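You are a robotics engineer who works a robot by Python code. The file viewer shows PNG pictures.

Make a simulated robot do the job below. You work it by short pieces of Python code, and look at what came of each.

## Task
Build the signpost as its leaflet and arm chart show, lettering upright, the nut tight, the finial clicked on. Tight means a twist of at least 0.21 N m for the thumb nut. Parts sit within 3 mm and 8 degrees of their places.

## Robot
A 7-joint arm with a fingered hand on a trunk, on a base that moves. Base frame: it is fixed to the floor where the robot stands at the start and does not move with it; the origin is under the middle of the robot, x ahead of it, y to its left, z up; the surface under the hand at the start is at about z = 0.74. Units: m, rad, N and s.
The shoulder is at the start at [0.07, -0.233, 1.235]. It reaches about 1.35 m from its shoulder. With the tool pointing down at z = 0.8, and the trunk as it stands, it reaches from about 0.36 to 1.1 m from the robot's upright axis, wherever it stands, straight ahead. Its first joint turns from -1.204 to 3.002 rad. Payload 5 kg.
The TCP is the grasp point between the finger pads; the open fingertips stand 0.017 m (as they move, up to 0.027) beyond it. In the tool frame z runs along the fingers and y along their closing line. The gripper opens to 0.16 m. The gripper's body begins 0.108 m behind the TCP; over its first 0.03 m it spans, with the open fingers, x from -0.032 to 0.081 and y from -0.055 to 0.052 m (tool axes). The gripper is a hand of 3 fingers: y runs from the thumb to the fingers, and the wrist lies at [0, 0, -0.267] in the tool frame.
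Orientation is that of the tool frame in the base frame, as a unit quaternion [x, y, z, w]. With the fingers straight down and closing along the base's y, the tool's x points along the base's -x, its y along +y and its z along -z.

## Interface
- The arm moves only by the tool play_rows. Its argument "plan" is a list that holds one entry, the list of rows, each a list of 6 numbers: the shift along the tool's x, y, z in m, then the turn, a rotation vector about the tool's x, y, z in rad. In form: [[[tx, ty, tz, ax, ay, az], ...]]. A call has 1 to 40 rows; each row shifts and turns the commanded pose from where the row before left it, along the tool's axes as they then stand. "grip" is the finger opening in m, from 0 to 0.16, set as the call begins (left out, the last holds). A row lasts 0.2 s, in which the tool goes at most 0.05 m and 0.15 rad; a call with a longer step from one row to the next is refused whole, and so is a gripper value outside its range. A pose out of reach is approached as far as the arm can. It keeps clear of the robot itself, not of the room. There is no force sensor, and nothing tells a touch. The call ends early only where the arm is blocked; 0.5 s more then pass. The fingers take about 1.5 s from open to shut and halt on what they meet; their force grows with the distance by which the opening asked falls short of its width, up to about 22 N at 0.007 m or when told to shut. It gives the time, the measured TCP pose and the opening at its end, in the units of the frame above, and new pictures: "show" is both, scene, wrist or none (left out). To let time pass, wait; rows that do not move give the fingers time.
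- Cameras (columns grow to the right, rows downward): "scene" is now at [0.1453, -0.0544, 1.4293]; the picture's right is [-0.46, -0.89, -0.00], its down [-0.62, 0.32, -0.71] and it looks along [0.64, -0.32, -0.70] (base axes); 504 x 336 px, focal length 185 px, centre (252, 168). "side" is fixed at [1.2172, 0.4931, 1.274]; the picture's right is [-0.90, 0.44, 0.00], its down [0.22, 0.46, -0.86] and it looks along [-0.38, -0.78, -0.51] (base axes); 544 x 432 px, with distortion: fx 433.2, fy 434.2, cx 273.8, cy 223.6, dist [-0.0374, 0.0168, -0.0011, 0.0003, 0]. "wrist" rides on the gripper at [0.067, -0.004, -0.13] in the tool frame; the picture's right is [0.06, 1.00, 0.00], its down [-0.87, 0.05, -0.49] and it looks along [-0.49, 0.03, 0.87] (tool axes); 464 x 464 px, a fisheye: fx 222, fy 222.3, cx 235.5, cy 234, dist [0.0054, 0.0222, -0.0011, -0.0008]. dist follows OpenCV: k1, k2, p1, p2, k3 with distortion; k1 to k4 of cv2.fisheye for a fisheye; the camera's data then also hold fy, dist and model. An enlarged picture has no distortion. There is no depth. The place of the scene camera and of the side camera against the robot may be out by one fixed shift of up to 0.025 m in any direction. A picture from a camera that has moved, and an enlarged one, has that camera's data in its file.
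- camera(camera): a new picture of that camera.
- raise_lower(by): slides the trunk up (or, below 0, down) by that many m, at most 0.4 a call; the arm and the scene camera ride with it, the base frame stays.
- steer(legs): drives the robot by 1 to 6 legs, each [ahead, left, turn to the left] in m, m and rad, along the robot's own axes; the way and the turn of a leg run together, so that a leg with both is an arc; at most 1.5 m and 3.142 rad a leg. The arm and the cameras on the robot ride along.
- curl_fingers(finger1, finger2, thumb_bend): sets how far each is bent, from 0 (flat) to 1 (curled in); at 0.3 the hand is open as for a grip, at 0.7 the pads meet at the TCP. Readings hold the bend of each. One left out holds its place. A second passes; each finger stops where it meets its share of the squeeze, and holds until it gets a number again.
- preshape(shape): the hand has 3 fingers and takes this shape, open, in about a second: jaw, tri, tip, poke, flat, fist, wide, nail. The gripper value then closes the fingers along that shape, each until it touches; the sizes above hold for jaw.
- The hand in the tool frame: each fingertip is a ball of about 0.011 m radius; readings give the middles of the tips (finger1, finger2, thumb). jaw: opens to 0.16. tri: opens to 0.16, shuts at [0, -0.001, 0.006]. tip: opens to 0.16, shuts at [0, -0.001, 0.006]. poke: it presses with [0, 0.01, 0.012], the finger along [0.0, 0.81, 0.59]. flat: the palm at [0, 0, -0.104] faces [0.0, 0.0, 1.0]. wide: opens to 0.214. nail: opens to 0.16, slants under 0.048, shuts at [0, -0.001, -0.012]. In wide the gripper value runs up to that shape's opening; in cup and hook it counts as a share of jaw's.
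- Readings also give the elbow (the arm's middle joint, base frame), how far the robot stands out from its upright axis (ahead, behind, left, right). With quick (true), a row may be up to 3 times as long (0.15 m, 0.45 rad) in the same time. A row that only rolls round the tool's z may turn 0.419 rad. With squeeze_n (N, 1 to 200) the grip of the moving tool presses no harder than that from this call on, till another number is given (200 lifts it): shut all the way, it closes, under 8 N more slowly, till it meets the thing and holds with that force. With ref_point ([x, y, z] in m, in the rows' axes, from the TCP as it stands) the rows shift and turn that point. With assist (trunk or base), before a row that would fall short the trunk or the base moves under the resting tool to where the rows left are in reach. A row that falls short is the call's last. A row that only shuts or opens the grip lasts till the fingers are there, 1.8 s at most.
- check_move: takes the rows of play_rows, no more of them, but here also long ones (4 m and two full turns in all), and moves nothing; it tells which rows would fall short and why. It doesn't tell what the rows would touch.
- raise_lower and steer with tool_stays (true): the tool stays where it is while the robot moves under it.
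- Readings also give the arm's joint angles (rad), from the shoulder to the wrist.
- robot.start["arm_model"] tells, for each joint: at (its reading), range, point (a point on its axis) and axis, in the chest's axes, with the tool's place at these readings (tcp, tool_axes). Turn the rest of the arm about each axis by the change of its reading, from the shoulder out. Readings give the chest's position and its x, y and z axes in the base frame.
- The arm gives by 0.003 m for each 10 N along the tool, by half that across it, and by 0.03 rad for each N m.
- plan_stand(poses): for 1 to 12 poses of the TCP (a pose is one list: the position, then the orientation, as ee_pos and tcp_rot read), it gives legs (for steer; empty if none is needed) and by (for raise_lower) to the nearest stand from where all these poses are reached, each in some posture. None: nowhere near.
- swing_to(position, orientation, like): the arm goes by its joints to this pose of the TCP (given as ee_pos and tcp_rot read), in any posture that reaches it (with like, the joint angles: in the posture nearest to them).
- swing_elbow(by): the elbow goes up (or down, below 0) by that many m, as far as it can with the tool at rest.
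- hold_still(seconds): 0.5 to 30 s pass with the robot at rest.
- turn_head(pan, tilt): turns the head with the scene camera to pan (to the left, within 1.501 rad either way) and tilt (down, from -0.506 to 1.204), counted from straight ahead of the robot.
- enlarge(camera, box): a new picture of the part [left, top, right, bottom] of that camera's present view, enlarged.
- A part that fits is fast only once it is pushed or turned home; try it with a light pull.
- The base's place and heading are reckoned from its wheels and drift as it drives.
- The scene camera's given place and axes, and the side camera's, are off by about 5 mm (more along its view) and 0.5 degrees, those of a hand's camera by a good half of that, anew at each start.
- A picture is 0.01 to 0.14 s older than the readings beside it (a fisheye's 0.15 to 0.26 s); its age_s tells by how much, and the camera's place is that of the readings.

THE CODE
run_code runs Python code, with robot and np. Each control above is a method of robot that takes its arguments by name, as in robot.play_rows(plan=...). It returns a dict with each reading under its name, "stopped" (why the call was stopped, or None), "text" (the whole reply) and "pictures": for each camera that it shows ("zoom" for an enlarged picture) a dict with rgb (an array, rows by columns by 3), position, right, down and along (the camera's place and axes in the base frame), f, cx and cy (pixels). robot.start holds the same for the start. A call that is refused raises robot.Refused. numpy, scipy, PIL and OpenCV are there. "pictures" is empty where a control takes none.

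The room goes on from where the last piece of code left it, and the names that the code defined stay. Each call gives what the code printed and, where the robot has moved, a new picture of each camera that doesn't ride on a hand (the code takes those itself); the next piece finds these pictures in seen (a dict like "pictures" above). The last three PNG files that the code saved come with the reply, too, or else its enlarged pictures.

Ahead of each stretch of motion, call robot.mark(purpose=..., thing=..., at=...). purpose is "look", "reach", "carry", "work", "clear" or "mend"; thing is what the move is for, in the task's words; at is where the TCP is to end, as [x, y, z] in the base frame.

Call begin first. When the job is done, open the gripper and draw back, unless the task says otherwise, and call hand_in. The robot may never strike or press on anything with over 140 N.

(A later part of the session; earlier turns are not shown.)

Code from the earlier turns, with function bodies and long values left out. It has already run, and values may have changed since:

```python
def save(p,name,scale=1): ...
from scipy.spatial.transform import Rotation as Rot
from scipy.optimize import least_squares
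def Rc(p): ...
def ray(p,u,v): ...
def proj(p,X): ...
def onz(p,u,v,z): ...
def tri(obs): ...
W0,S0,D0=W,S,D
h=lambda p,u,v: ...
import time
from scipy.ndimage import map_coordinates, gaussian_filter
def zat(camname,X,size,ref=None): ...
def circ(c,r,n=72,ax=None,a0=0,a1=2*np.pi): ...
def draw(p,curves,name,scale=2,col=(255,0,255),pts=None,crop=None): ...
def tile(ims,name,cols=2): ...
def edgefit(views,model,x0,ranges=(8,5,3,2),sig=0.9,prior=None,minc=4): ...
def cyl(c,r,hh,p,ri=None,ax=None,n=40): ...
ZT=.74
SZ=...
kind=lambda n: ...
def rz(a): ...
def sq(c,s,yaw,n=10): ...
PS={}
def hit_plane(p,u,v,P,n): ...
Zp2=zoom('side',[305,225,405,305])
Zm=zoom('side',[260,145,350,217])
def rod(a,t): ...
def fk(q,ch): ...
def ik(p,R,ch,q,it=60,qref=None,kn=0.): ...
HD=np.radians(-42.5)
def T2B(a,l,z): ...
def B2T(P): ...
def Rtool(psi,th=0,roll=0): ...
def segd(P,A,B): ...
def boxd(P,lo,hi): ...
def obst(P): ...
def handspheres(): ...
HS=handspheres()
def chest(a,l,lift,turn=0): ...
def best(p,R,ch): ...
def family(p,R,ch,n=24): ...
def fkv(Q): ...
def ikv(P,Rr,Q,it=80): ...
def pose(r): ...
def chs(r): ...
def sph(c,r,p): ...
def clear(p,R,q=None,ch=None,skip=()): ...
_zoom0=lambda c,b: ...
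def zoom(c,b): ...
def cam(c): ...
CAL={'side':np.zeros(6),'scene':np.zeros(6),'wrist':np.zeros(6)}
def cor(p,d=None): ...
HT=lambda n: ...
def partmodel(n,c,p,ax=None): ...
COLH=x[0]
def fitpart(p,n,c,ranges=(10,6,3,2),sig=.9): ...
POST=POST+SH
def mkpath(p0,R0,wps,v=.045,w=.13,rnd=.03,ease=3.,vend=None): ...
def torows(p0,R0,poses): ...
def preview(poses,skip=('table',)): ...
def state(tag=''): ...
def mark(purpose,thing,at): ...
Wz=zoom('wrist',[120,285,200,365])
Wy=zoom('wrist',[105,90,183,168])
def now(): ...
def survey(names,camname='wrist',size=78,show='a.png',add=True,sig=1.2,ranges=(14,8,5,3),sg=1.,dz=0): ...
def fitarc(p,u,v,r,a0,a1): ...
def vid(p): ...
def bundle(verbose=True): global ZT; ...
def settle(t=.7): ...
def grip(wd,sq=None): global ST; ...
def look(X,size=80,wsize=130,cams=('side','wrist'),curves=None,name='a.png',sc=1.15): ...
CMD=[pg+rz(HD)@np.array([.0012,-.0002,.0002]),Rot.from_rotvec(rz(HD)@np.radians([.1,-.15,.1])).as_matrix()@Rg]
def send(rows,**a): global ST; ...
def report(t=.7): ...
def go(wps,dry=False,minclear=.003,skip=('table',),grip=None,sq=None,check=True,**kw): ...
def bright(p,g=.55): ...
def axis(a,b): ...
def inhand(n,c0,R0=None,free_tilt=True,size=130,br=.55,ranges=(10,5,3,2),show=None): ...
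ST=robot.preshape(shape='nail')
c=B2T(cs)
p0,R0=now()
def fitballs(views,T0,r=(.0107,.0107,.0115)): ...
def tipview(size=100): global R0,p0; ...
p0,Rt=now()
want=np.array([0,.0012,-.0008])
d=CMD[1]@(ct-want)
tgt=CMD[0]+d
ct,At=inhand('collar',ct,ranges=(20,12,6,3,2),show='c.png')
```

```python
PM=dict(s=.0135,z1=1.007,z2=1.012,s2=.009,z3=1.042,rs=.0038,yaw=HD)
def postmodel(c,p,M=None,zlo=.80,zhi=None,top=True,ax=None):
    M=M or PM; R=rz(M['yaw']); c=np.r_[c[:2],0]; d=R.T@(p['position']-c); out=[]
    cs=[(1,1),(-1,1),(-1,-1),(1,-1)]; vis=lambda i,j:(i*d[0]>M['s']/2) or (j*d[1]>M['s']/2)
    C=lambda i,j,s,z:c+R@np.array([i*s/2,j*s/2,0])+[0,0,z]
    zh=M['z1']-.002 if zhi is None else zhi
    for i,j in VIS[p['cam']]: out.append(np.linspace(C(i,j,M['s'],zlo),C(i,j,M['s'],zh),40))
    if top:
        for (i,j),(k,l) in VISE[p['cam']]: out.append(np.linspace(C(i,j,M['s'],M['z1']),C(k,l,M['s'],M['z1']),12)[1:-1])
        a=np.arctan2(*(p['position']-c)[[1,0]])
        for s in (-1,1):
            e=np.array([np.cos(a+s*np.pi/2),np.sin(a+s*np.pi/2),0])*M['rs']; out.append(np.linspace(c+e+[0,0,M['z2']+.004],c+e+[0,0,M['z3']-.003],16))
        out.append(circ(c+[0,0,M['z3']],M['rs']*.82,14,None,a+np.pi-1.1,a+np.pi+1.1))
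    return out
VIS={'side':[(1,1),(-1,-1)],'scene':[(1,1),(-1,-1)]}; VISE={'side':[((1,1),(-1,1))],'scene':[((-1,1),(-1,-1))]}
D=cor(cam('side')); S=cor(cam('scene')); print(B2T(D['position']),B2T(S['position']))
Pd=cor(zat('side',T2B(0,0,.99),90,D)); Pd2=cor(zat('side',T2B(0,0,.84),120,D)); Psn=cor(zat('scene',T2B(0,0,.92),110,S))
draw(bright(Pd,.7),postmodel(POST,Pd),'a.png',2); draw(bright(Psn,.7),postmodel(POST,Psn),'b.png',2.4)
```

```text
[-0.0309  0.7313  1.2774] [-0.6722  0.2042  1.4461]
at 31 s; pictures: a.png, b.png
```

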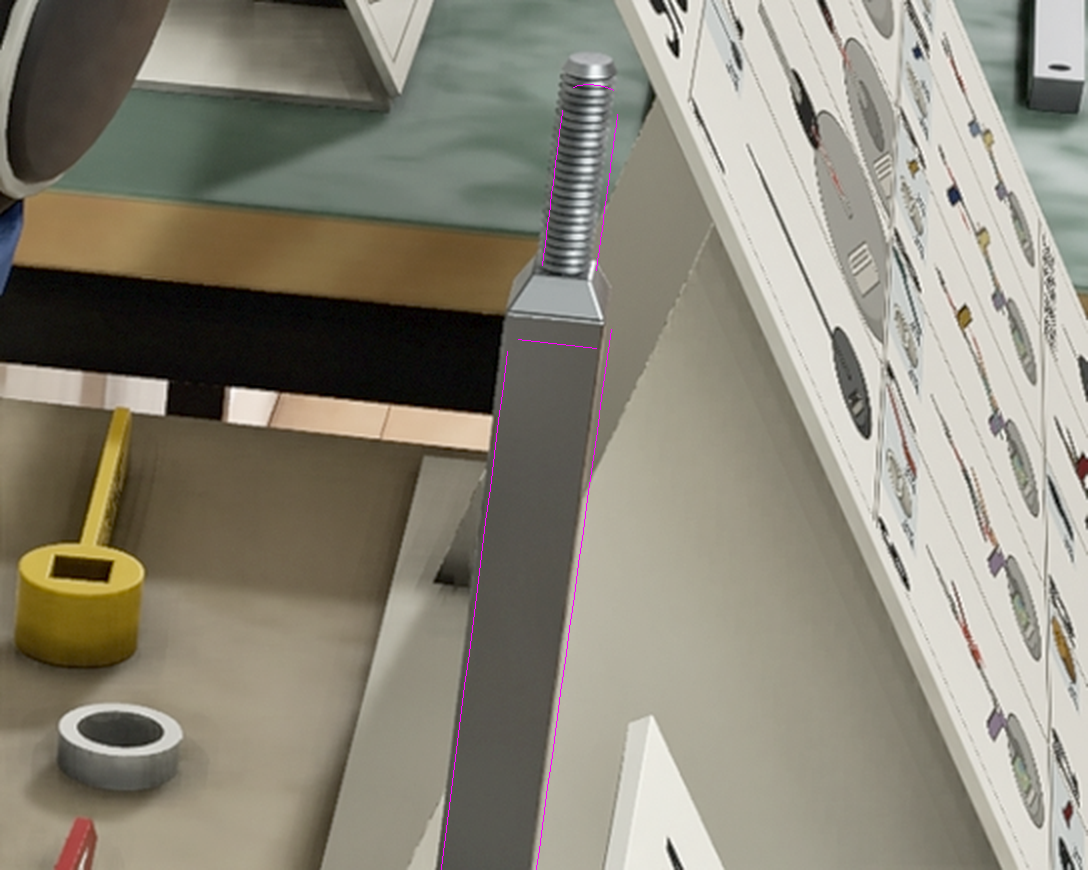

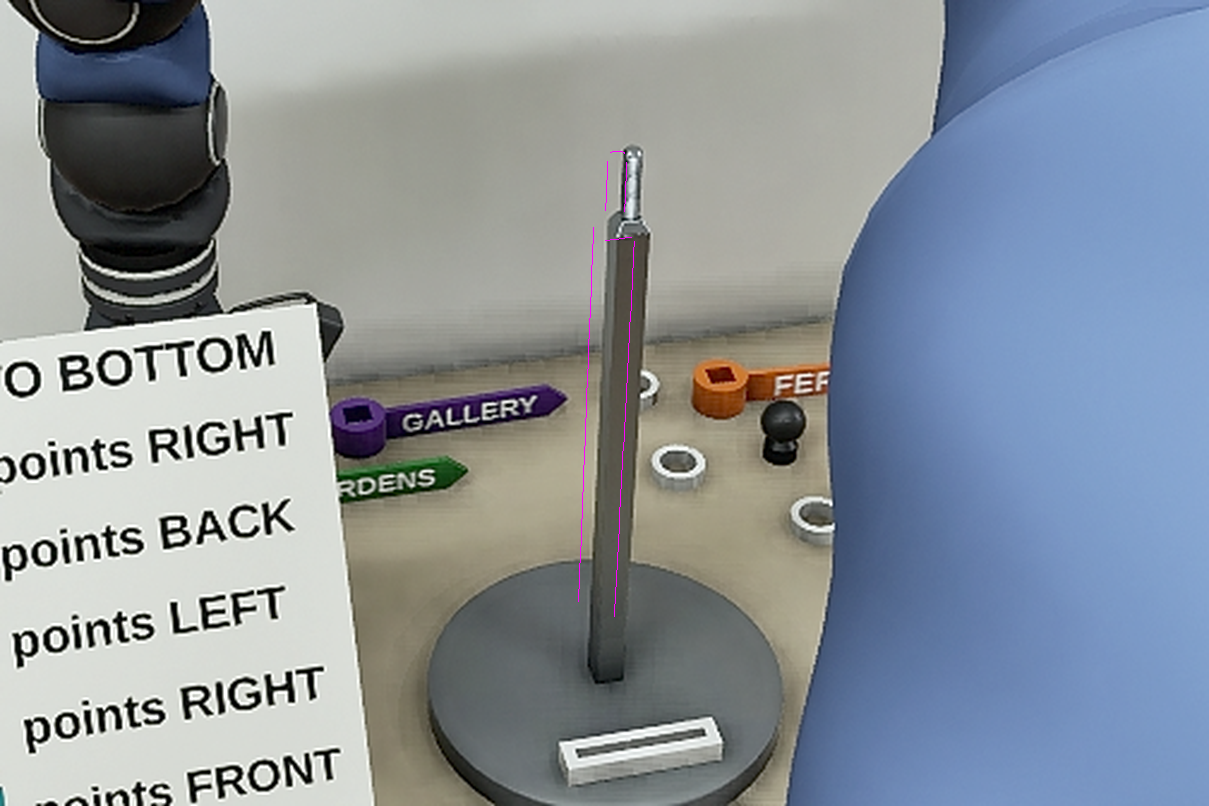

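```python
pb=cor(Zp2); BH=.015
def basemodel(x,p): 
    c=np.r_[x[:2],ZT]; a=np.arctan2(*(p['position']-c)[[1,0]])
    return [circ(c+[0,0,x[3]],x[2],60,None,a-np.radians(185),a-np.radians(12)),circ(c,x[2],30,None,a-np.radians(75),a-np.radians(12))]
x,e,E=edgefit([pb],basemodel,[*POST[:2],.085,BH],ranges=(14,8,4,2)); print(B2T(np.r_[x[:2],0]),x[2:],e); cb=np.r_[x[:2],0]; RB,BH=x[2:]
i1=draw(pb,basemodel(x,pb),None,1)
f=onz(*h(pb,605,452),ZT+BH); print('foot face centre',B2T(f))
def pm(x,p):
    M=dict(PM,s=x[1],z1=x[2],z3=x[3],z2=x[2]+.005,rs=x[4]); return postmodel(cb+rz(HD)@np.array([x[0],0,0]),p,M,zlo=.92)
x,e,E=edgefit([Pd],pm,[0,.0135,1.0103,1.046,.0038],ranges=(8,4,2,2)); print(x,e); i2=draw(bright(Pd),pm(x,Pd),None,1)
PM.update(s=x[1],z1=x[2],z2=x[2]+.005,z3=x[3],rs=x[4]); ctop=cb+rz(HD)@np.array([x[0],0,0])
x2,e,E=edgefit([pb],lambda y,p:postmodel(cb+rz(HD)@np.array([y[0],0,0]),p,zlo=.765,zhi=.83,top=False),[0],ranges=(8,4,2)); print('low shaft a offset',x2,e)
tile([i1,i2],'a.png')
Sa=cor(zat('scene',T2B(0,0,.80),84,S)); Sb=cor(zat('scene',T2B(0,0,.96),84,S))
tile([draw(bright(Sa,.7),[circ(cb+[0,0,ZT+BH],RB)],None,2),draw(bright(Sb,.7),postmodel(ctop,Sb),None,2)],'b.png',1)
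```

```text
[ 0.0009 -0.006   0.    ] [0.0847 0.0151] 0.3044835885613604
foot face centre [ 0.0008 -0.0042  0.7548]
[0.0004 0.0136 1.0094 1.0452 0.0024] 0.3675265791204992
low shaft a offset [0.0002] 0.22905533578299847
at 31 s; pictures: a.png, b.png
```

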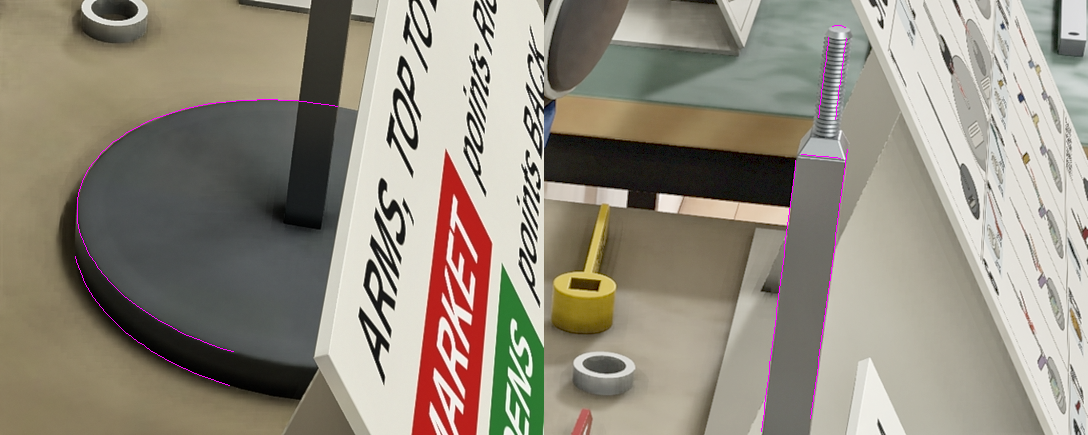

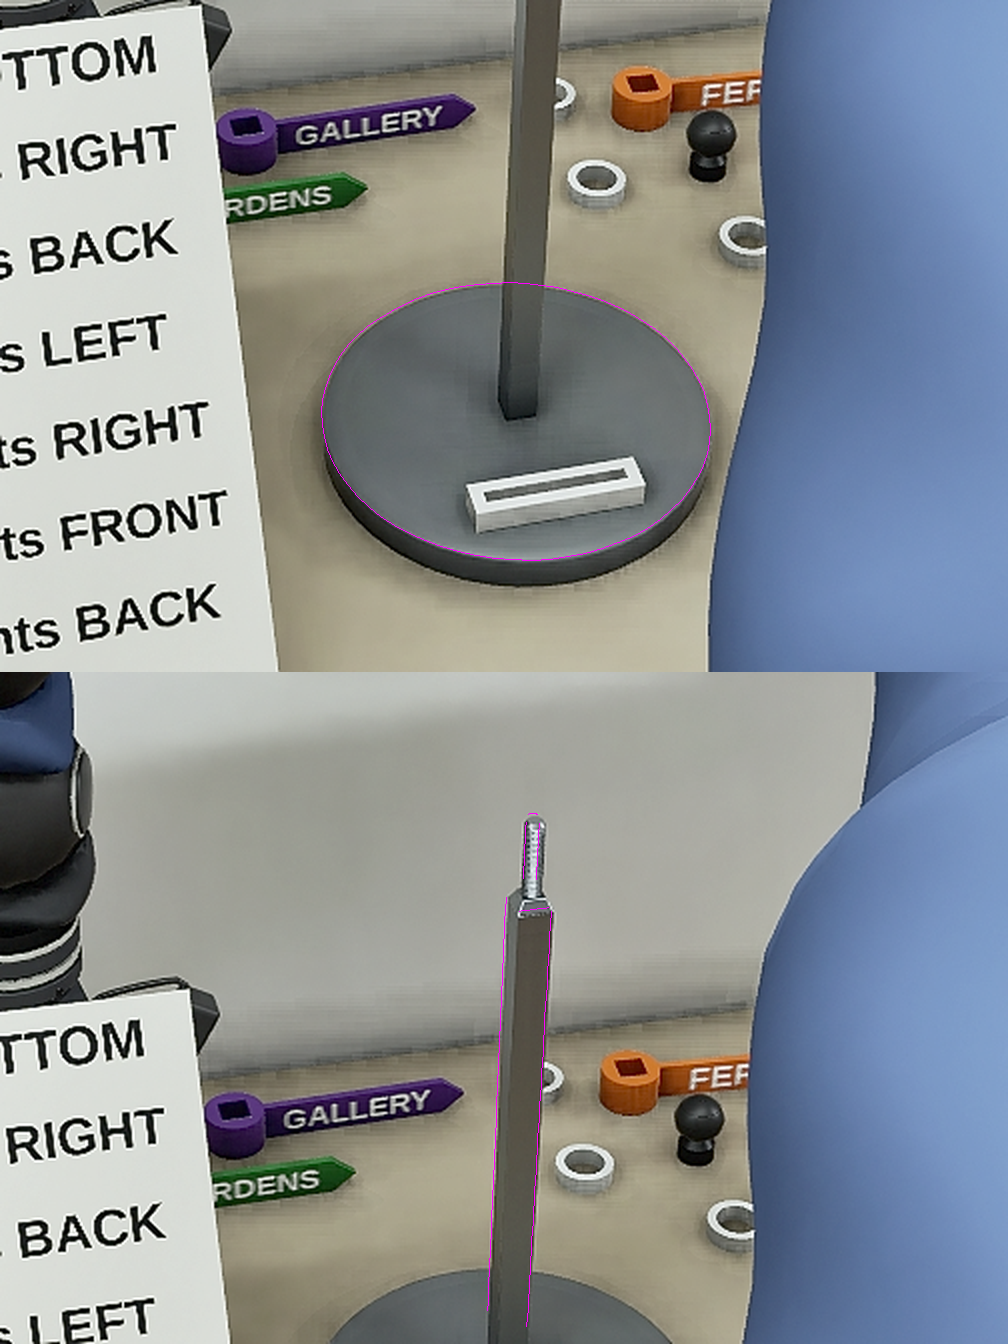

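```python
POST=cb+rz(HD)@np.array([.0003,0,0]); PM['rs']=.0037; ZB=ZT+.018
def camfit(views,curvesf,x0,pri,ranges=(6,3,2)):
    # moves the world by the inverse of the camera change
    def m(x,p):
        q=cor(p,x); Rq=Rc(q); Rp=Rc(p)
        return [(c-q['position'])@Rq@Rp.T+p['position'] for c in curvesf(p)]
    return edgefit(views,m,x0,ranges=ranges,prior=lambda x:(x-x0)/pri)
def scurves(p):
    out=postmodel(POST,p,zlo=.77)+[circ(POST+[0,0,ZT],RB,40,rz(HD),np.radians(100),np.radians(225))]
    for n in ('purple','orange','r6'): out+=partmodel(n,PS[n],p)
    return out
x,e,E=camfit([bright(Sa,.8),bright(Sb,.8)],scurves,CAL['scene'],np.array([.01,.01,.01,.01,.01,.01])); print(x,e); CAL['scene']=x
Sa=cor(Sa); Sb=cor(Sb)
Wy=cor(Wy); print('table edge',B2T(onz(*h(Wy,303,0),ZT)),B2T(onz(*h(Wy,473,927),ZT)),B2T(onz(*h(cor(Zm),458,92),ZT)),B2T(onz(*h(cor(Zm),2,775),ZT)))
Wz=cor(Wz); print('skirt',B2T(onz(*h(Wz,915,380),0)))
print('chart corner',B2T(tri([h(Sb,190,990-672),h(cor(Pd),652,716)])[0]),B2T(tri([h(Sb,190,990-672),h(cor(Pd),634,722)])[0]))
zs=ZB+.009
C=[B2T(onz(*h(Sa,u,v),zs)) for u,v in [(467,483),(634,457),(644,481),(476,508)]]; print(np.array(C)); 
Ci=[B2T(onz(*h(Sa,u,v),zs)) for u,v in [(484,491),(624,469),(627,477),(486,499)]]; print(np.array(Ci))
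tile([draw(bright(Sa,.7),scurves(Sa),None,1.2),draw(bright(Sb,.7),scurves(Sb),None,1.2)],'a.png')
```

```text
[-0.0026 -0.0075  0.0042 -0.0039  0.0043 -0.0072] 0.21799806107363046
table edge [0.2776 0.0607 0.7397] [0.2771 0.2133 0.7397] [ 0.2825 -0.6116  0.7397] [ 0.2802 -0.1951  0.7397]
skirt [0.2747 1.6087 0.    ]
chart corner [-0.0235  0.1315  1.0049] [-0.0215  0.1313  1.0036]
[[-0.0466  0.0342  0.7667]
 [-0.0473 -0.0381  0.7667]
 [-0.0612 -0.038   0.7667]
 [-0.0608  0.034   0.7667]]
[[-0.0524  0.0285  0.7667]
 [-0.0529 -0.0319  0.7667]
 [-0.0576 -0.0318  0.7667]
 [-0.0569  0.0288  0.7667]]
at 31 s; pictures: a.png
```

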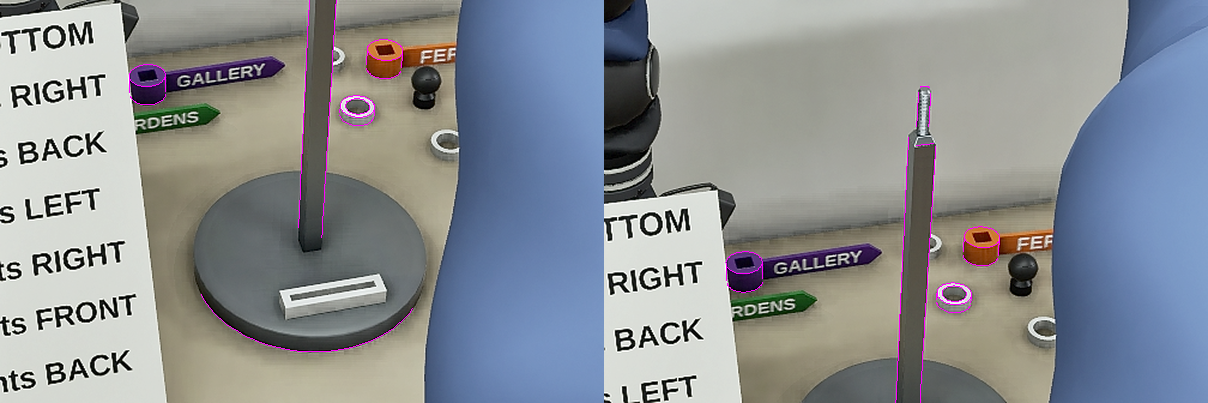

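```python
def obst(P):
    d={'wall':.2788-.006*P[:,1]-P[:,0]}
    def board(l0,l1,atop,abot,aback):
        dl=np.maximum(np.maximum(l0-P[:,1],P[:,1]-l1),0); Q=P[:,[0,2]]
        A,B,C=np.array([atop,1.006]),np.array([abot,.74]),np.array([aback,.74])
        d2=np.minimum(segd(Q,A,B),segd(Q,A,C)); 
        zz=(1.006-Q[:,1])/.266; ins=(zz>0)&(Q[:,0]>atop+(abot-atop)*zz)&(Q[:,0]<atop+(aback-atop)*zz); d2=np.where(ins,0,d2)
        return np.hypot(dl,d2)
    d['leaf']=board(-.606,-.177,.013,-.142,.045); d['chart']=board(.130,.40,-.021,-.175,.005)
    d['post']=segd(P,np.array([0,0,.75]),np.array([0,0,1.04]))-.008
    d['table']=P[:,2]-.74
    return d
HS0=HS.copy()
def sethand(shape,wd):
    global HS
    yt=wd/2+.011; S=[]
    nail=shape=='nail' and wd<.055; zt=-.012 if nail else .006
    yk=.0586+.47*(yt-.0135)+(.008 if nail else 0); yk=min(yk,.088)
    for x,s,dk in ((.015,1,-.004),(-.015,1,-.004),(0,-1,0)):
        S+=[(x,s*yt,zt,.011),(x,s*(yt+(.023 if nail else .015)),zt-(.005 if nail else .018),.0125),(x,s*(yk+dk),-.052 if not nail else -.057,.013),(x,s*(yk+dk+.033)/2,-.078,.014)]
    HS=np.vstack([HS0,S])
sethand('nail',.045)
def above(ct,R,z,off=(0,0)):
    """TCP place that puts the held part's bottom centre over the post at height z"""
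    return T2B(off[0],off[1],z)-R@ct
Rg=CMD[1].copy(); c=B2T(CMD[0])
go([(T2B(c[0],c[1],1.075),Rg),(above(ct,Rg,1.075),Rg),(above(ct,Rg,1.053),Rg)],rnd=.04)
ct,At=inhand('collar',ct)
X=T2B(0,0,1.045); p0,Rt=now()
V=look(X,size=90,wsize=130,cams=('side','wrist','scene'),curves=lambda p:postmodel(POST,p,zlo=.95)+partmodel('collar',p0+Rt@ct,p,Rt@At) if p['cam']!='wrist' else [circ(POST+[0,0,PM['z3']],.003)]+sq(POST+[0,0,PM['z1']],PM['s'],PM['yaw']),sc=1)
```

```text
rows 15 clear (0.018, 'chart', array([0.1  , 0.191, 0.77 ])) margin 0.18 end q [ 0.47  2.17 -0.64  2.02 -1.26  0.44 -0.51] e 0.0
t 34.1 cmd [ 0.0014 -0.0005  1.0529] grip 0.0423 q [ 0.38  2.25 -0.65  2.03 -1.12  0.48 -0.48] read-cmd [ 1.1 -0.   1.3] [ 0.9 -1.   0.4] deg [0.3  0.17 0.19]
inhand [-0.77  1.34  0.43] axis lean a,l deg [0.4 0. ] e 0.3
at 34 s; pictures: scene, side, a.png
```

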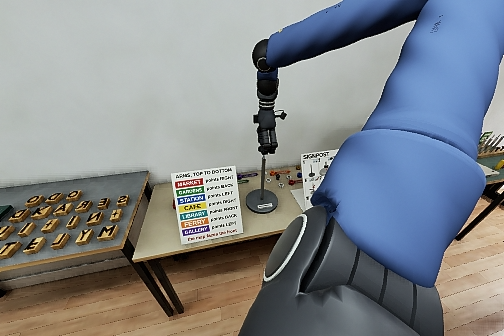

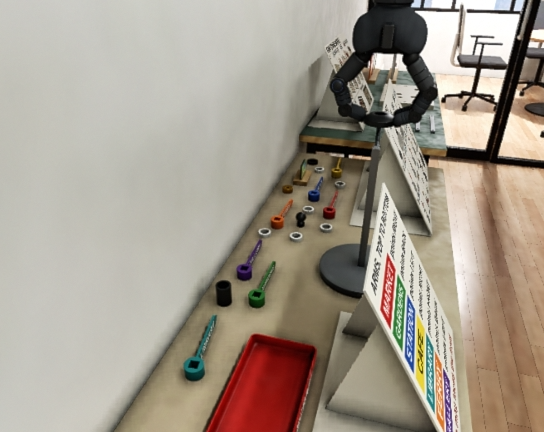

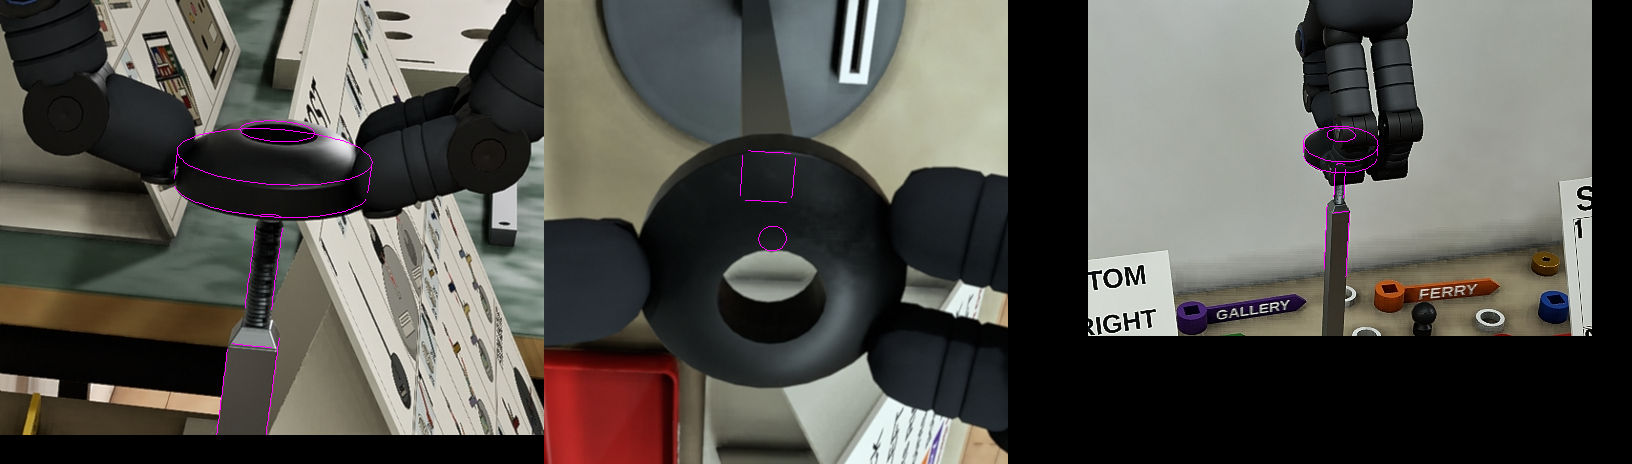

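```python
def edgefit(views,model,x0,ranges=(8,5,3,2),sig=0.9,prior=None,minc=4,mask=None,full=False):
    x=np.array(x0,float)
    ims=[np.stack([gaussian_filter(np.sqrt(np.array(p['rgb'],float)[:,:,c]*255),sig) for c in range(3)]) for p in views]
    for R in ranges:
        data=[]
        for p,im in zip(views,ims):
            cs=model(x,p); Q=[];N=[]
            for c in cs:
                q=proj(p,c); t=np.gradient(q,axis=0); t/=np.linalg.norm(t,axis=1)[:,None]+1e-12
                Q.append(q); N.append(np.stack([-t[:,1],t[:,0]],1))
            Q=np.vstack(Q);N=np.vstack(N); s=np.arange(-R-.5,R+.51,.25)
            P=Q[:,None,:]+s[None,:,None]*N[:,None,:]
            v=np.stack([map_coordinates(im[c],[P[...,1],P[...,0]],order=1,mode='nearest') for c in range(3)])
            g=np.linalg.norm(v[:,:,4:]-v[:,:,:-4],axis=0); ss=s[2:-2]
            k=np.argmax(g*np.exp(-(ss/(R*1.3))**2)[None],1); gm=g[np.arange(len(k)),k]
            inside=(Q[:,0]>2)&(Q[:,1]>2)&(Q[:,0]<im.shape[2]-3)&(Q[:,1]<im.shape[1]-3)
            ok=(gm>minc)&(k>0)&(k<len(ss)-1)&inside
            if mask is not None: ok&=mask(np.vstack(cs),p,x)
            kk=np.clip(k,1,len(ss)-2); i=np.arange(len(k)); a,b,c=g[i,kk-1],g[i,kk],g[i,kk+1]
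            off=ss[kk]+.25*np.clip(.5*(a-c)/np.minimum(a-2*b+c,-1e-6),-1,1)
            data.append((Q+off[:,None]*N,N,ok))
        def res(x):
            r=[]
            for p,(E,N,ok) in zip(views,data):
                Q=proj(p,np.vstack(model(x,p))); r.append((((Q-E)*N).sum(1))[ok])
            if prior is not None: r.append(prior(x))
            return np.concatenate(r)
        sol=least_squares(res,x,loss='cauchy',f_scale=max(.5,R/4),x_scale=1e-3,max_nfev=25); x=sol.x
    return x,float(np.median(np.abs(sol.fun))),[E[ok] for E,N,ok in data]
def fingerspheres():
    p0,Rt=now(); S=[]; nail=ST['shape']=='nail' and ST['grip_width']<.052
    for i,t in enumerate(ST['fingertips']):
        t=np.array(t); s=1 if i<2 else -1; yt=abs(t[1])
        dip=t+(np.array([0,s*.023,-.005]) if nail else np.array([0,s*(.019 if i<2 else .012),-(.014 if i<2 else .021)]))
        pip=np.array([t[0],s*(.0586+.47*(yt-.0135)+(.008 if nail else 0)-(.004 if i<2 else 0)),-.055])
        mcp=np.array([t[0],s*.033,-.1])
        for k in np.linspace(0,1,4): S.append((*(t+(dip-t)*k),.0118+.002*k))
        for k in np.linspace(0,1,5)[1:]: S.append((*(dip+(pip-dip)*k),.0135)); S.append((*(pip+(mcp-pip)*k),.0145))
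    S=np.array(S); S[:,:3]=p0+S[:,:3]@Rt.T; return S
def free_of(P,o,S):
    d=P-o; L=np.linalg.norm(d,axis=1); d=d/L[:,None]; v=S[:,:3]-o; t=d@v.T
    d2=(v**2).sum(1)[None]-t**2; hit=(d2<S[None,:,3]**2)&(t-np.sqrt(np.maximum(S[None,:,3]**2-d2,0))<L[:,None]+.002)
    return ~hit.any(1)
def free_cyl(P,o,c,r,hh,eps=.0012):
    ts=np.linspace(0,1,200)[None,:,None]; d=o-P; d/=np.linalg.norm(d,axis=1)[:,None]
    X=P[:,None]+d[:,None]*(.0035+ts*.12)-c
    return ~((np.hypot(X[...,0],X[...,1])<r)&(X[...,2]>-eps*0)&(X[...,2]<hh)).any(1)
def postcurves(p,zc,hh,zlo):
    c=POST; R=rz(PM['yaw']); d=R.T@(p['position']-c); s=PM['s']; out=[]
    C=lambda i,j,z:c+R@np.array([i*s/2,j*s/2,0])+[0,0,z]
    cs=[(1,1),(-1,1),(-1,-1),(1,-1)]; fv=lambda ax,sg:sg*d[ax]>s/2
    for i,j in cs:
        if fv(0,i)!=fv(1,j): out.append(np.linspace(C(i,j,zlo),C(i,j,PM['z1']-.002),50))
    for k in range(4):
        (i,j),(m,n)=cs[k],cs[(k+1)%4]
        if (i==m and fv(0,i)) or (j==n and fv(1,j)) or p['cam']=='wrist': out.append(np.linspace(C(i,j,PM['z1']),C(m,n,PM['z1']),14)[1:-1])
    a=np.arctan2(*(p['position']-c)[[1,0]])
    if p['cam']!='wrist':
        for sg in (-1,1):
            e=np.array([np.cos(a+sg*np.pi/2),np.sin(a+sg*np.pi/2),0])*PM['rs']; out.append(np.linspace(c+e+[0,0,PM['z2']+.004],c+e+[0,0,PM['z3']-.003],12))
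    out.append(circ(c+[0,0,PM['z3']],PM['rt'],30,None,a+np.pi-1.4,a+np.pi+1.4))
    return out
PM['rt']=.0031
def align(n,ct,At,zlo=.93,cams=('side','wrist','scene'),ranges=(8,5,3,2),name='a.png',extra=None,br=.6):
    p0,Rt=now(); c0=p0+Rt@ct; A0=Rt@At; FS=fingerspheres(); r,hh,ri=SZ[kind(n)]; hh=COLH*.8 if n=='collar' else hh
    X=T2B(0,0,(c0[2]+1.025)/2)
    V=[bright(cor(zat(cn,X,{'side':90,'wrist':100 if n!='collar' else 125,'scene':84}[cn],cor(cam(cn)))),br) for cn in cams]
    sh=lambda x,p:{'side':np.zeros(3),'wrist':x[6:9],'scene':x[9:12]}[p['cam']]
    ps=lambda x:(c0+x[:3],Rot.from_rotvec(x[3:6]).as_matrix()@A0)
    def m(x,p):
        c,A=ps(x); cur=(partmodel(n,c,p,A)+(extra(c,A,p) if extra else []))+postcurves(p,c0[2],hh,zlo); return [k+sh(x,p) for k in cur]
    def mask(P,p,x):
        c,A=ps(x); P=P-sh(x,p); ok=free_of(P,p['position'],FS)&free_cyl(P,p['position'],c,r*.97,hh*.97)
        ok&=free_cyl(P,p['position'],POST+[0,0,PM['z2']],PM['rs']*.9,PM['z3']-PM['z2']-.001); return ok
    pri=lambda x:np.r_[x[:3]/.003,x[3:5]/.02,x[5]/(.03 if extra else .0001),(x[6:9]+x[:3])/.001,x[6:9]/.002,x[9:12]/.002]
    x,e,E=edgefit(V,m,np.zeros(12),ranges=ranges,prior=pri,mask=mask); c,A=ps(x)
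    ims=[]
    for p,pts in zip(V,E):
        u,v=proj(p,X)[0]; sc={'side':1.5,'wrist':1,'scene':2.4}[p['cam']]
        ims.append(draw(p,m(x,p),None,sc,pts=None,crop=(u*sc-200,v*sc-220,u*sc+200,v*sc+220) if p['cam']!='wrist' else (32,12,432,452)))
    tile(ims,name,len(ims))
    off=B2T(c); print('part offset a,l mm',(off[:2]*1000).round(2),'z',off[2].round(4),'lean deg',np.degrees(A[:,2]@rz(HD))[:2].round(1),'yaw',round(np.degrees(np.arctan2(A[1,0],A[0,0])-PM['yaw']),1),'e',round(e,2),'shifts',(x[6:9]@rz(HD)*1000).round(1),(x[9:]@rz(HD)*1000).round(1),[len(k) for k in E])
    return c,A
go([(CMD[0]+rz(HD)@np.array([-.0007,0,-.034]),CMD[1])],v=.012,ease=2,skip=('table','post'))
c,A=align('collar',ct,At)
```

```text
rows 5 clear (0.108, 'chart', array([ 0.001, -0.001,  1.021])) margin 0.32 end q [ 0.38  2.21 -0.69  2.04 -1.1   0.42 -0.46] e 0.0
t 35.5 cmd [ 0.0007 -0.0005  1.0189] grip 0.0423 q [ 0.38  2.21 -0.69  2.04 -1.1   0.42 -0.47] read-cmd [ 1.4 -1.2 -1.6] [ 2.4 -1.5 -1.1] deg [0.23 0.21 0.23]
part offset a,l mm [-0.34  0.07] z 1.0185 lean deg [0.8 0.5] yaw 42.5 e 0.39 shifts [ 1.1 -1.1 -1.4] [-0.1  0.1  0.7] [222, 162, 122]
at 36 s; pictures: scene, side, a.png
```

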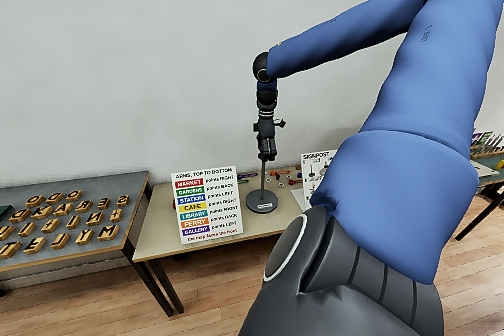

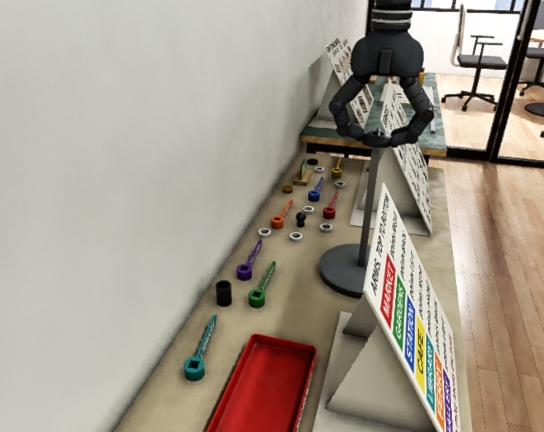

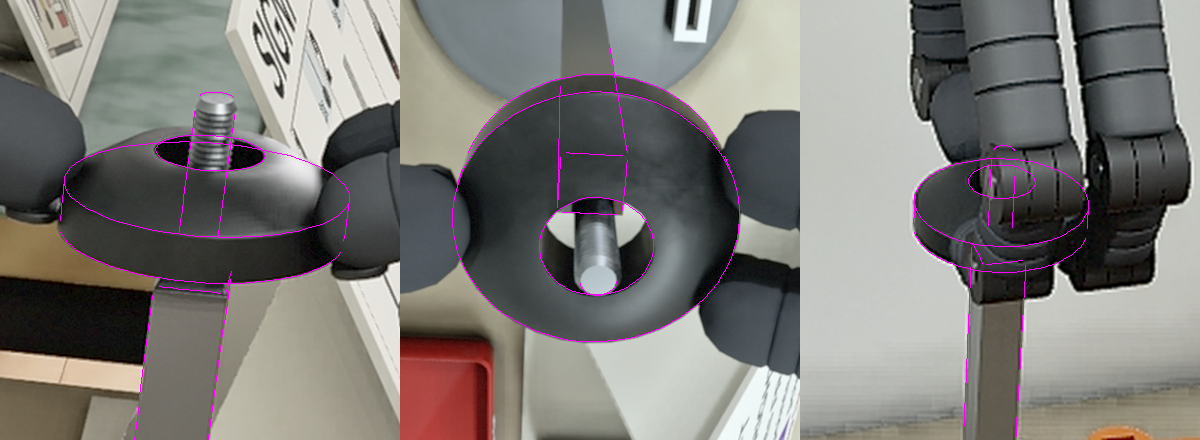

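```python
t1=CMD[0]+rz(HD)@np.array([.0003,0,-.004]); t2=t1.copy(); t2[2]=.951
go([(t1,CMD[1]),(t2,CMD[1])],v=.011,ease=2,rnd=0,skip=('table','post'))
ct2,At2=inhand('collar',ct)
V=look(T2B(0,0,1.0),size=130,wsize=200,cams=('side','wrist'))
```

```text
rows 9 clear (0.104, 'chart', array([ 0.001, -0.001,  0.959])) margin 0.36 end q [ 0.37  2.14 -0.76  2.05 -1.04  0.32 -0.45] e 0.0
t 37.6 cmd [ 0.001  -0.0005  0.951 ] grip 0.0422 q [ 0.37  2.13 -0.76  2.05 -1.04  0.32 -0.46] read-cmd [-0.  -1.1 -1. ] [ 1.7 -2.2 -1.2] deg [0.15 0.2  0.22]
inhand [-0.85  1.36  0.64] axis lean a,l deg [0.5 0.1] e 0.36
at 38 s; pictures: scene, side, a.png
```

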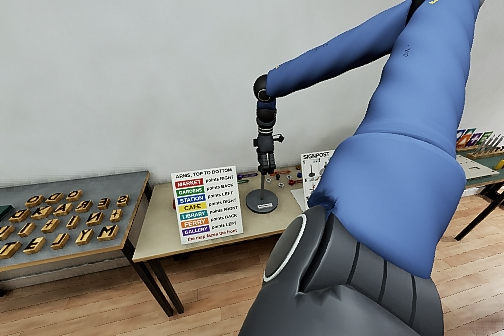

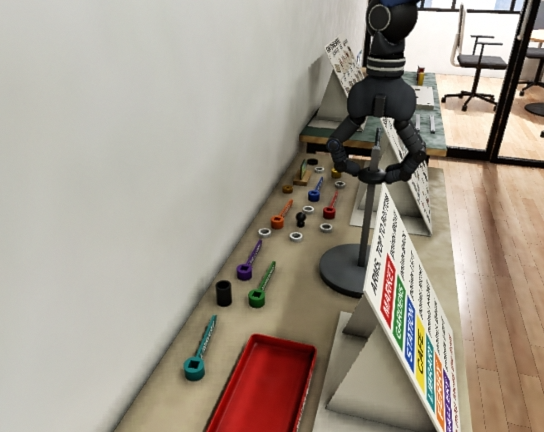

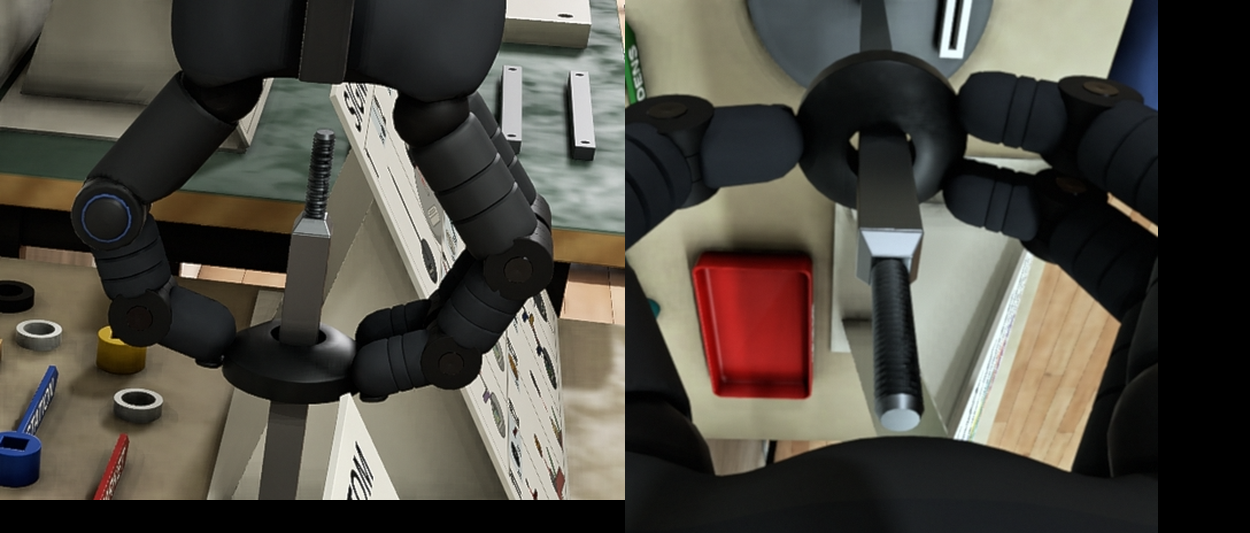

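```python
mark('clear','collar (step 2)',CMD[0])
ST=robot.preshape(shape='jaw'); time.sleep(1); sethand('jaw',.16); print(ST['t'],ST['grip_width'])
V=look(T2B(0,0,.775),size=90,cams=('side','scene'),curves=lambda p:partmodel('collar',T2B(0,0,ZB),p)+[circ(T2B(0,0,ZT),RB)],sc=1.2)
```

```text
38.5 0.1556
at 39 s; pictures: scene, side, a.png
```

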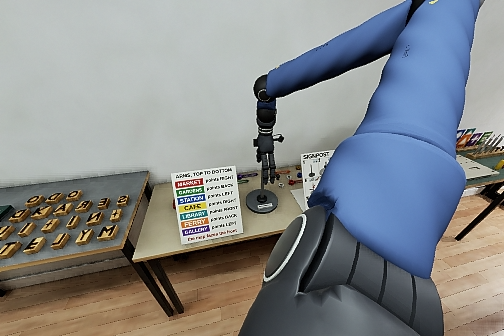

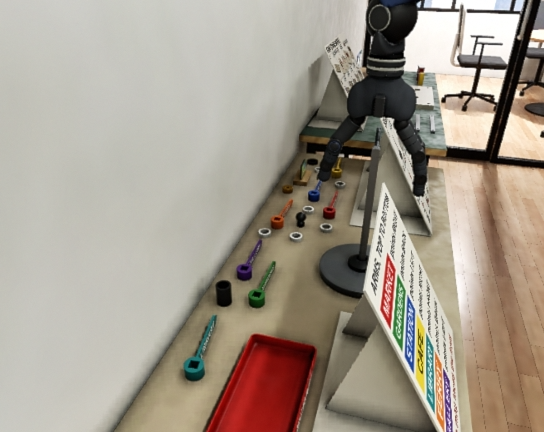

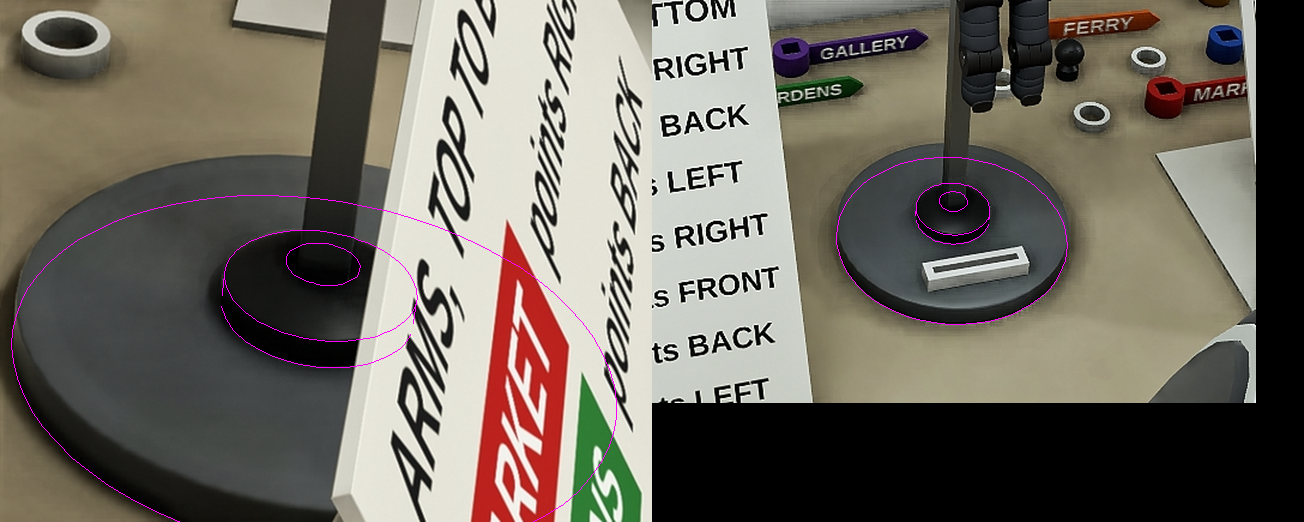

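```python
def rect(c,sa,sl,yaw,n=24):
    R=rz(yaw); C=[np.array(c)+R@np.array([i*sa/2,j*sl/2,0]) for i,j in [(1,1),(-1,1),(-1,-1),(1,-1)]]
    return [np.linspace(C[k]*.94+C[(k+1)%4]*.06,C[k]*.06+C[(k+1)%4]*.94,n if k%2 else 6) for k in range(4)]
Ws=cor(zat('wrist',T2B(-.03,0,.77),110,cor(cam('wrist')))); Ss=cor(zat('scene',T2B(-.03,0,.77),84,cor(cam('scene'))))
def sm(x,p):
    sh=rz(HD)@np.r_[x[8:10] if p['cam']=='wrist' else x[10:12],0]; c=T2B(x[0],x[1],x[2])+sh; a=np.arctan2(*(p['position']-POST)[[1,0]])
    out=rect(c,x[4],x[5],HD+x[3])+rect(c,x[6],x[7],HD+x[3])
    if p['cam']=='scene': out+=[circ(T2B(0,0,ZT)+sh,RB,60,None,a-1.2,a+1.2),circ(T2B(0,0,ZT+BH)+sh,RB,60,None,a+1.6,a+4.7),rect(c*[1,1,0]+[0,0,x[12]],x[4],x[5],HD+x[3])[1]]
    else: out+=[circ(T2B(0,0,ZT+BH)+sh,RB,120)]
    return out
x0=np.array([-.058,0,.770,0,.014,.072,.005,.0605,0,0,0,0,ZB])
x,e,E=edgefit([Ws,Ss],sm,x0,ranges=(8,5,3,2),prior=lambda x:np.r_[x[8:12]/.002,(x[4:8]-x0[4:8])/.001]); print(x*1000,e,np.degrees(x[3])); SLOT=x
tile([draw(Ws,sm(x,Ws),None,1.4),draw(Ss,sm(x,Ss),None,2,crop=(200,20,850,670))],'a.png')
```

```text
[-58.1894  -0.2239 770.0838   6.5405  16.2687  72.0796   5.3063  60.2167  -0.1977  -0.7724   0.3971  -0.2923 759.4396] 0.2014844275440397 0.3747409378668526
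at 39 s; pictures: a.png
```

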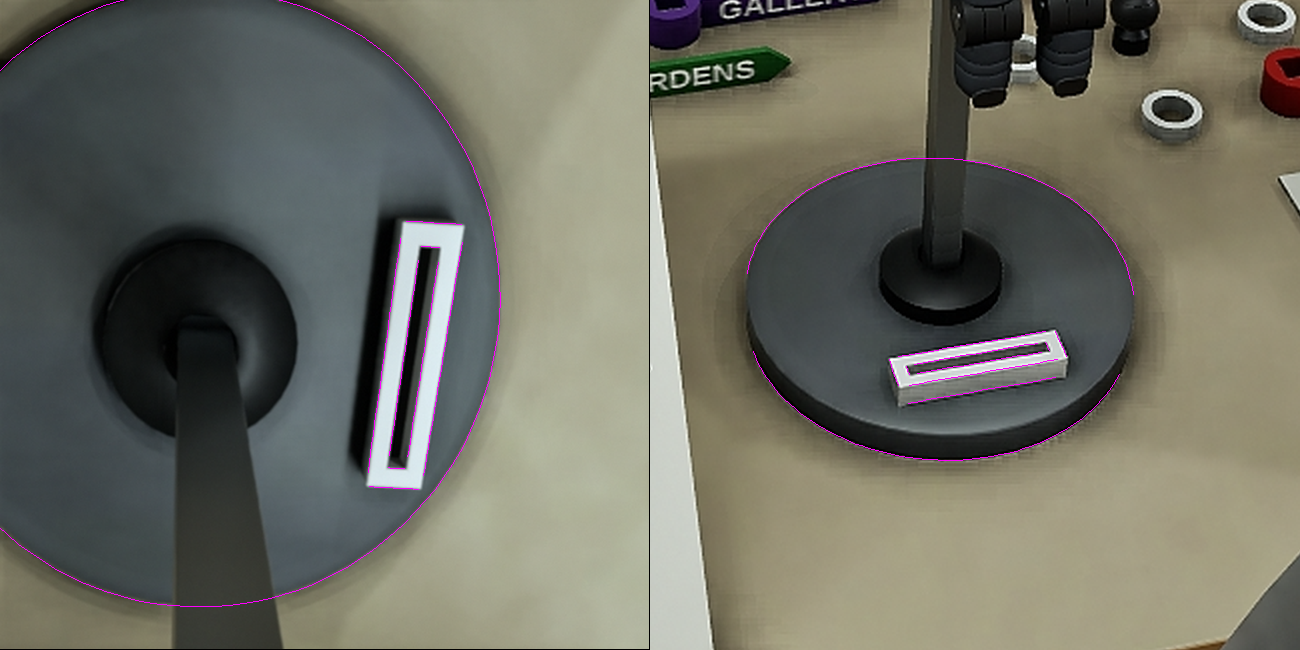

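```python
PM['yaw']=HD+np.radians(.37); ZB=.7585
Rs=Rtool(180,28); Gs=np.array([0,.0023,.005]); cs_=PS['sleeve']+[0,0,.025]; ps=cs_-Rs@Gs; c=B2T(ps)
wps=[(T2B(0.0,.03,1.02),Rtool(-92)),(T2B(.09,.09,1.06),Rtool(-125,8)),(T2B(.19,c[1],.93),Rtool(-175,26)),(ps+[0,0,.045],Rs)]
sethand('jaw',.10); go(wps,dry=True,rnd=.04)
sethand('jaw',.044)
mark('reach','sleeve (step 3)',ps)
go(wps,grip=.044,rnd=.04,sq=200)
p0,Rt=now(); ct,At=inhand('sleeve',Rt.T@(PS['sleeve']-p0),free_tilt=False,show='a.png',size=110)
```

```text
rows 19 clear (0.014, 'post', array([0.001, 0.004, 0.96 ])) margin 0.29 end q [-0.56  1.79  0.16  1.75 -0.93 -0.34  1.13] e 0.0
rows 19 clear (0.014, 'post', array([0.001, 0.004, 0.96 ])) margin 0.29 end q [-0.56  1.79  0.16  1.75 -0.93 -0.34  1.13] e 0.0
t 43.2 cmd [0.2297 0.1644 0.8142] grip 0.0428 q [-0.56  1.82  0.12  1.75 -0.9  -0.32  1.14] read-cmd [ 1.4  0.4 -1.2] [ 0.7  0.9 -2.1] deg [-0.3   0.28  0.19]
inhand [30.72  2.3  66.5 ] axis lean a,l deg [0.1 0. ] e 0.21
at 43 s; pictures: scene, side, a.png
```

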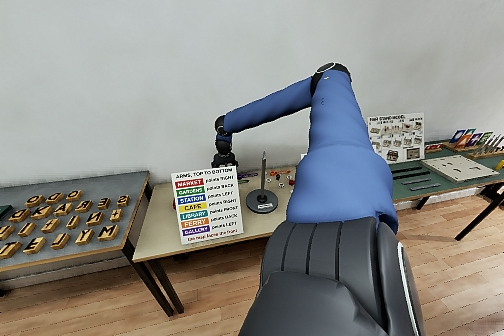

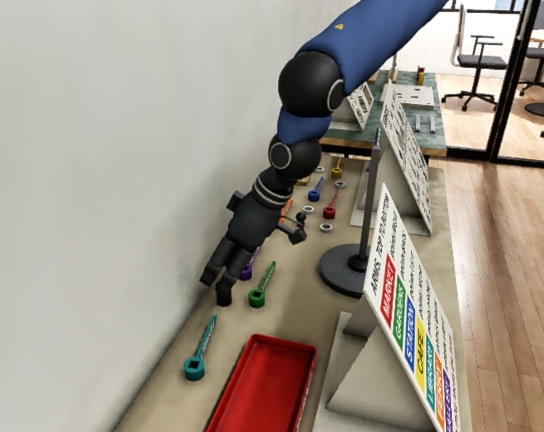

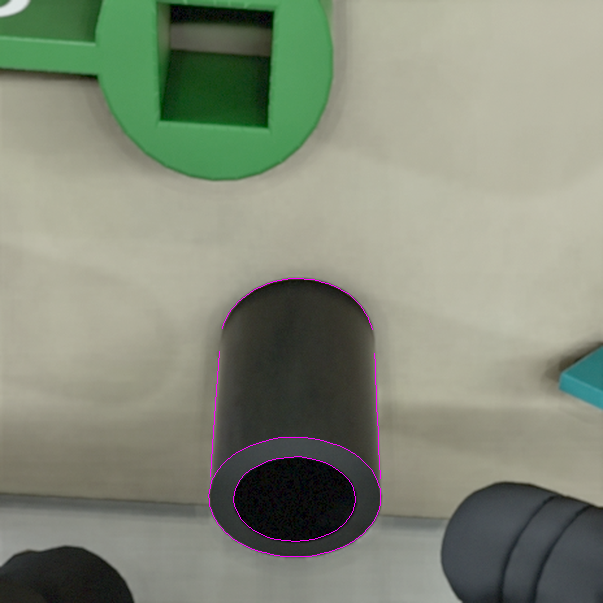

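```python
p0,R0=now(); Dh=bright(cor(zat('side',p0+R0@np.array([.01,0,-.09]),170,cor(D0))))
cur=[]
for x in np.arange(-.06,.101,.02): cur.append(np.array([p0+R0@np.array([x,-.005,z]) for z in (-.2,.02)]))
for z in np.arange(-.2,.021,.02): cur.append(np.array([p0+R0@np.array([x,-.005,z]) for x in (-.06,.1)]))
draw(Dh,cur,'a.png',2)
```

```text
at 43 s; pictures: a.png
```

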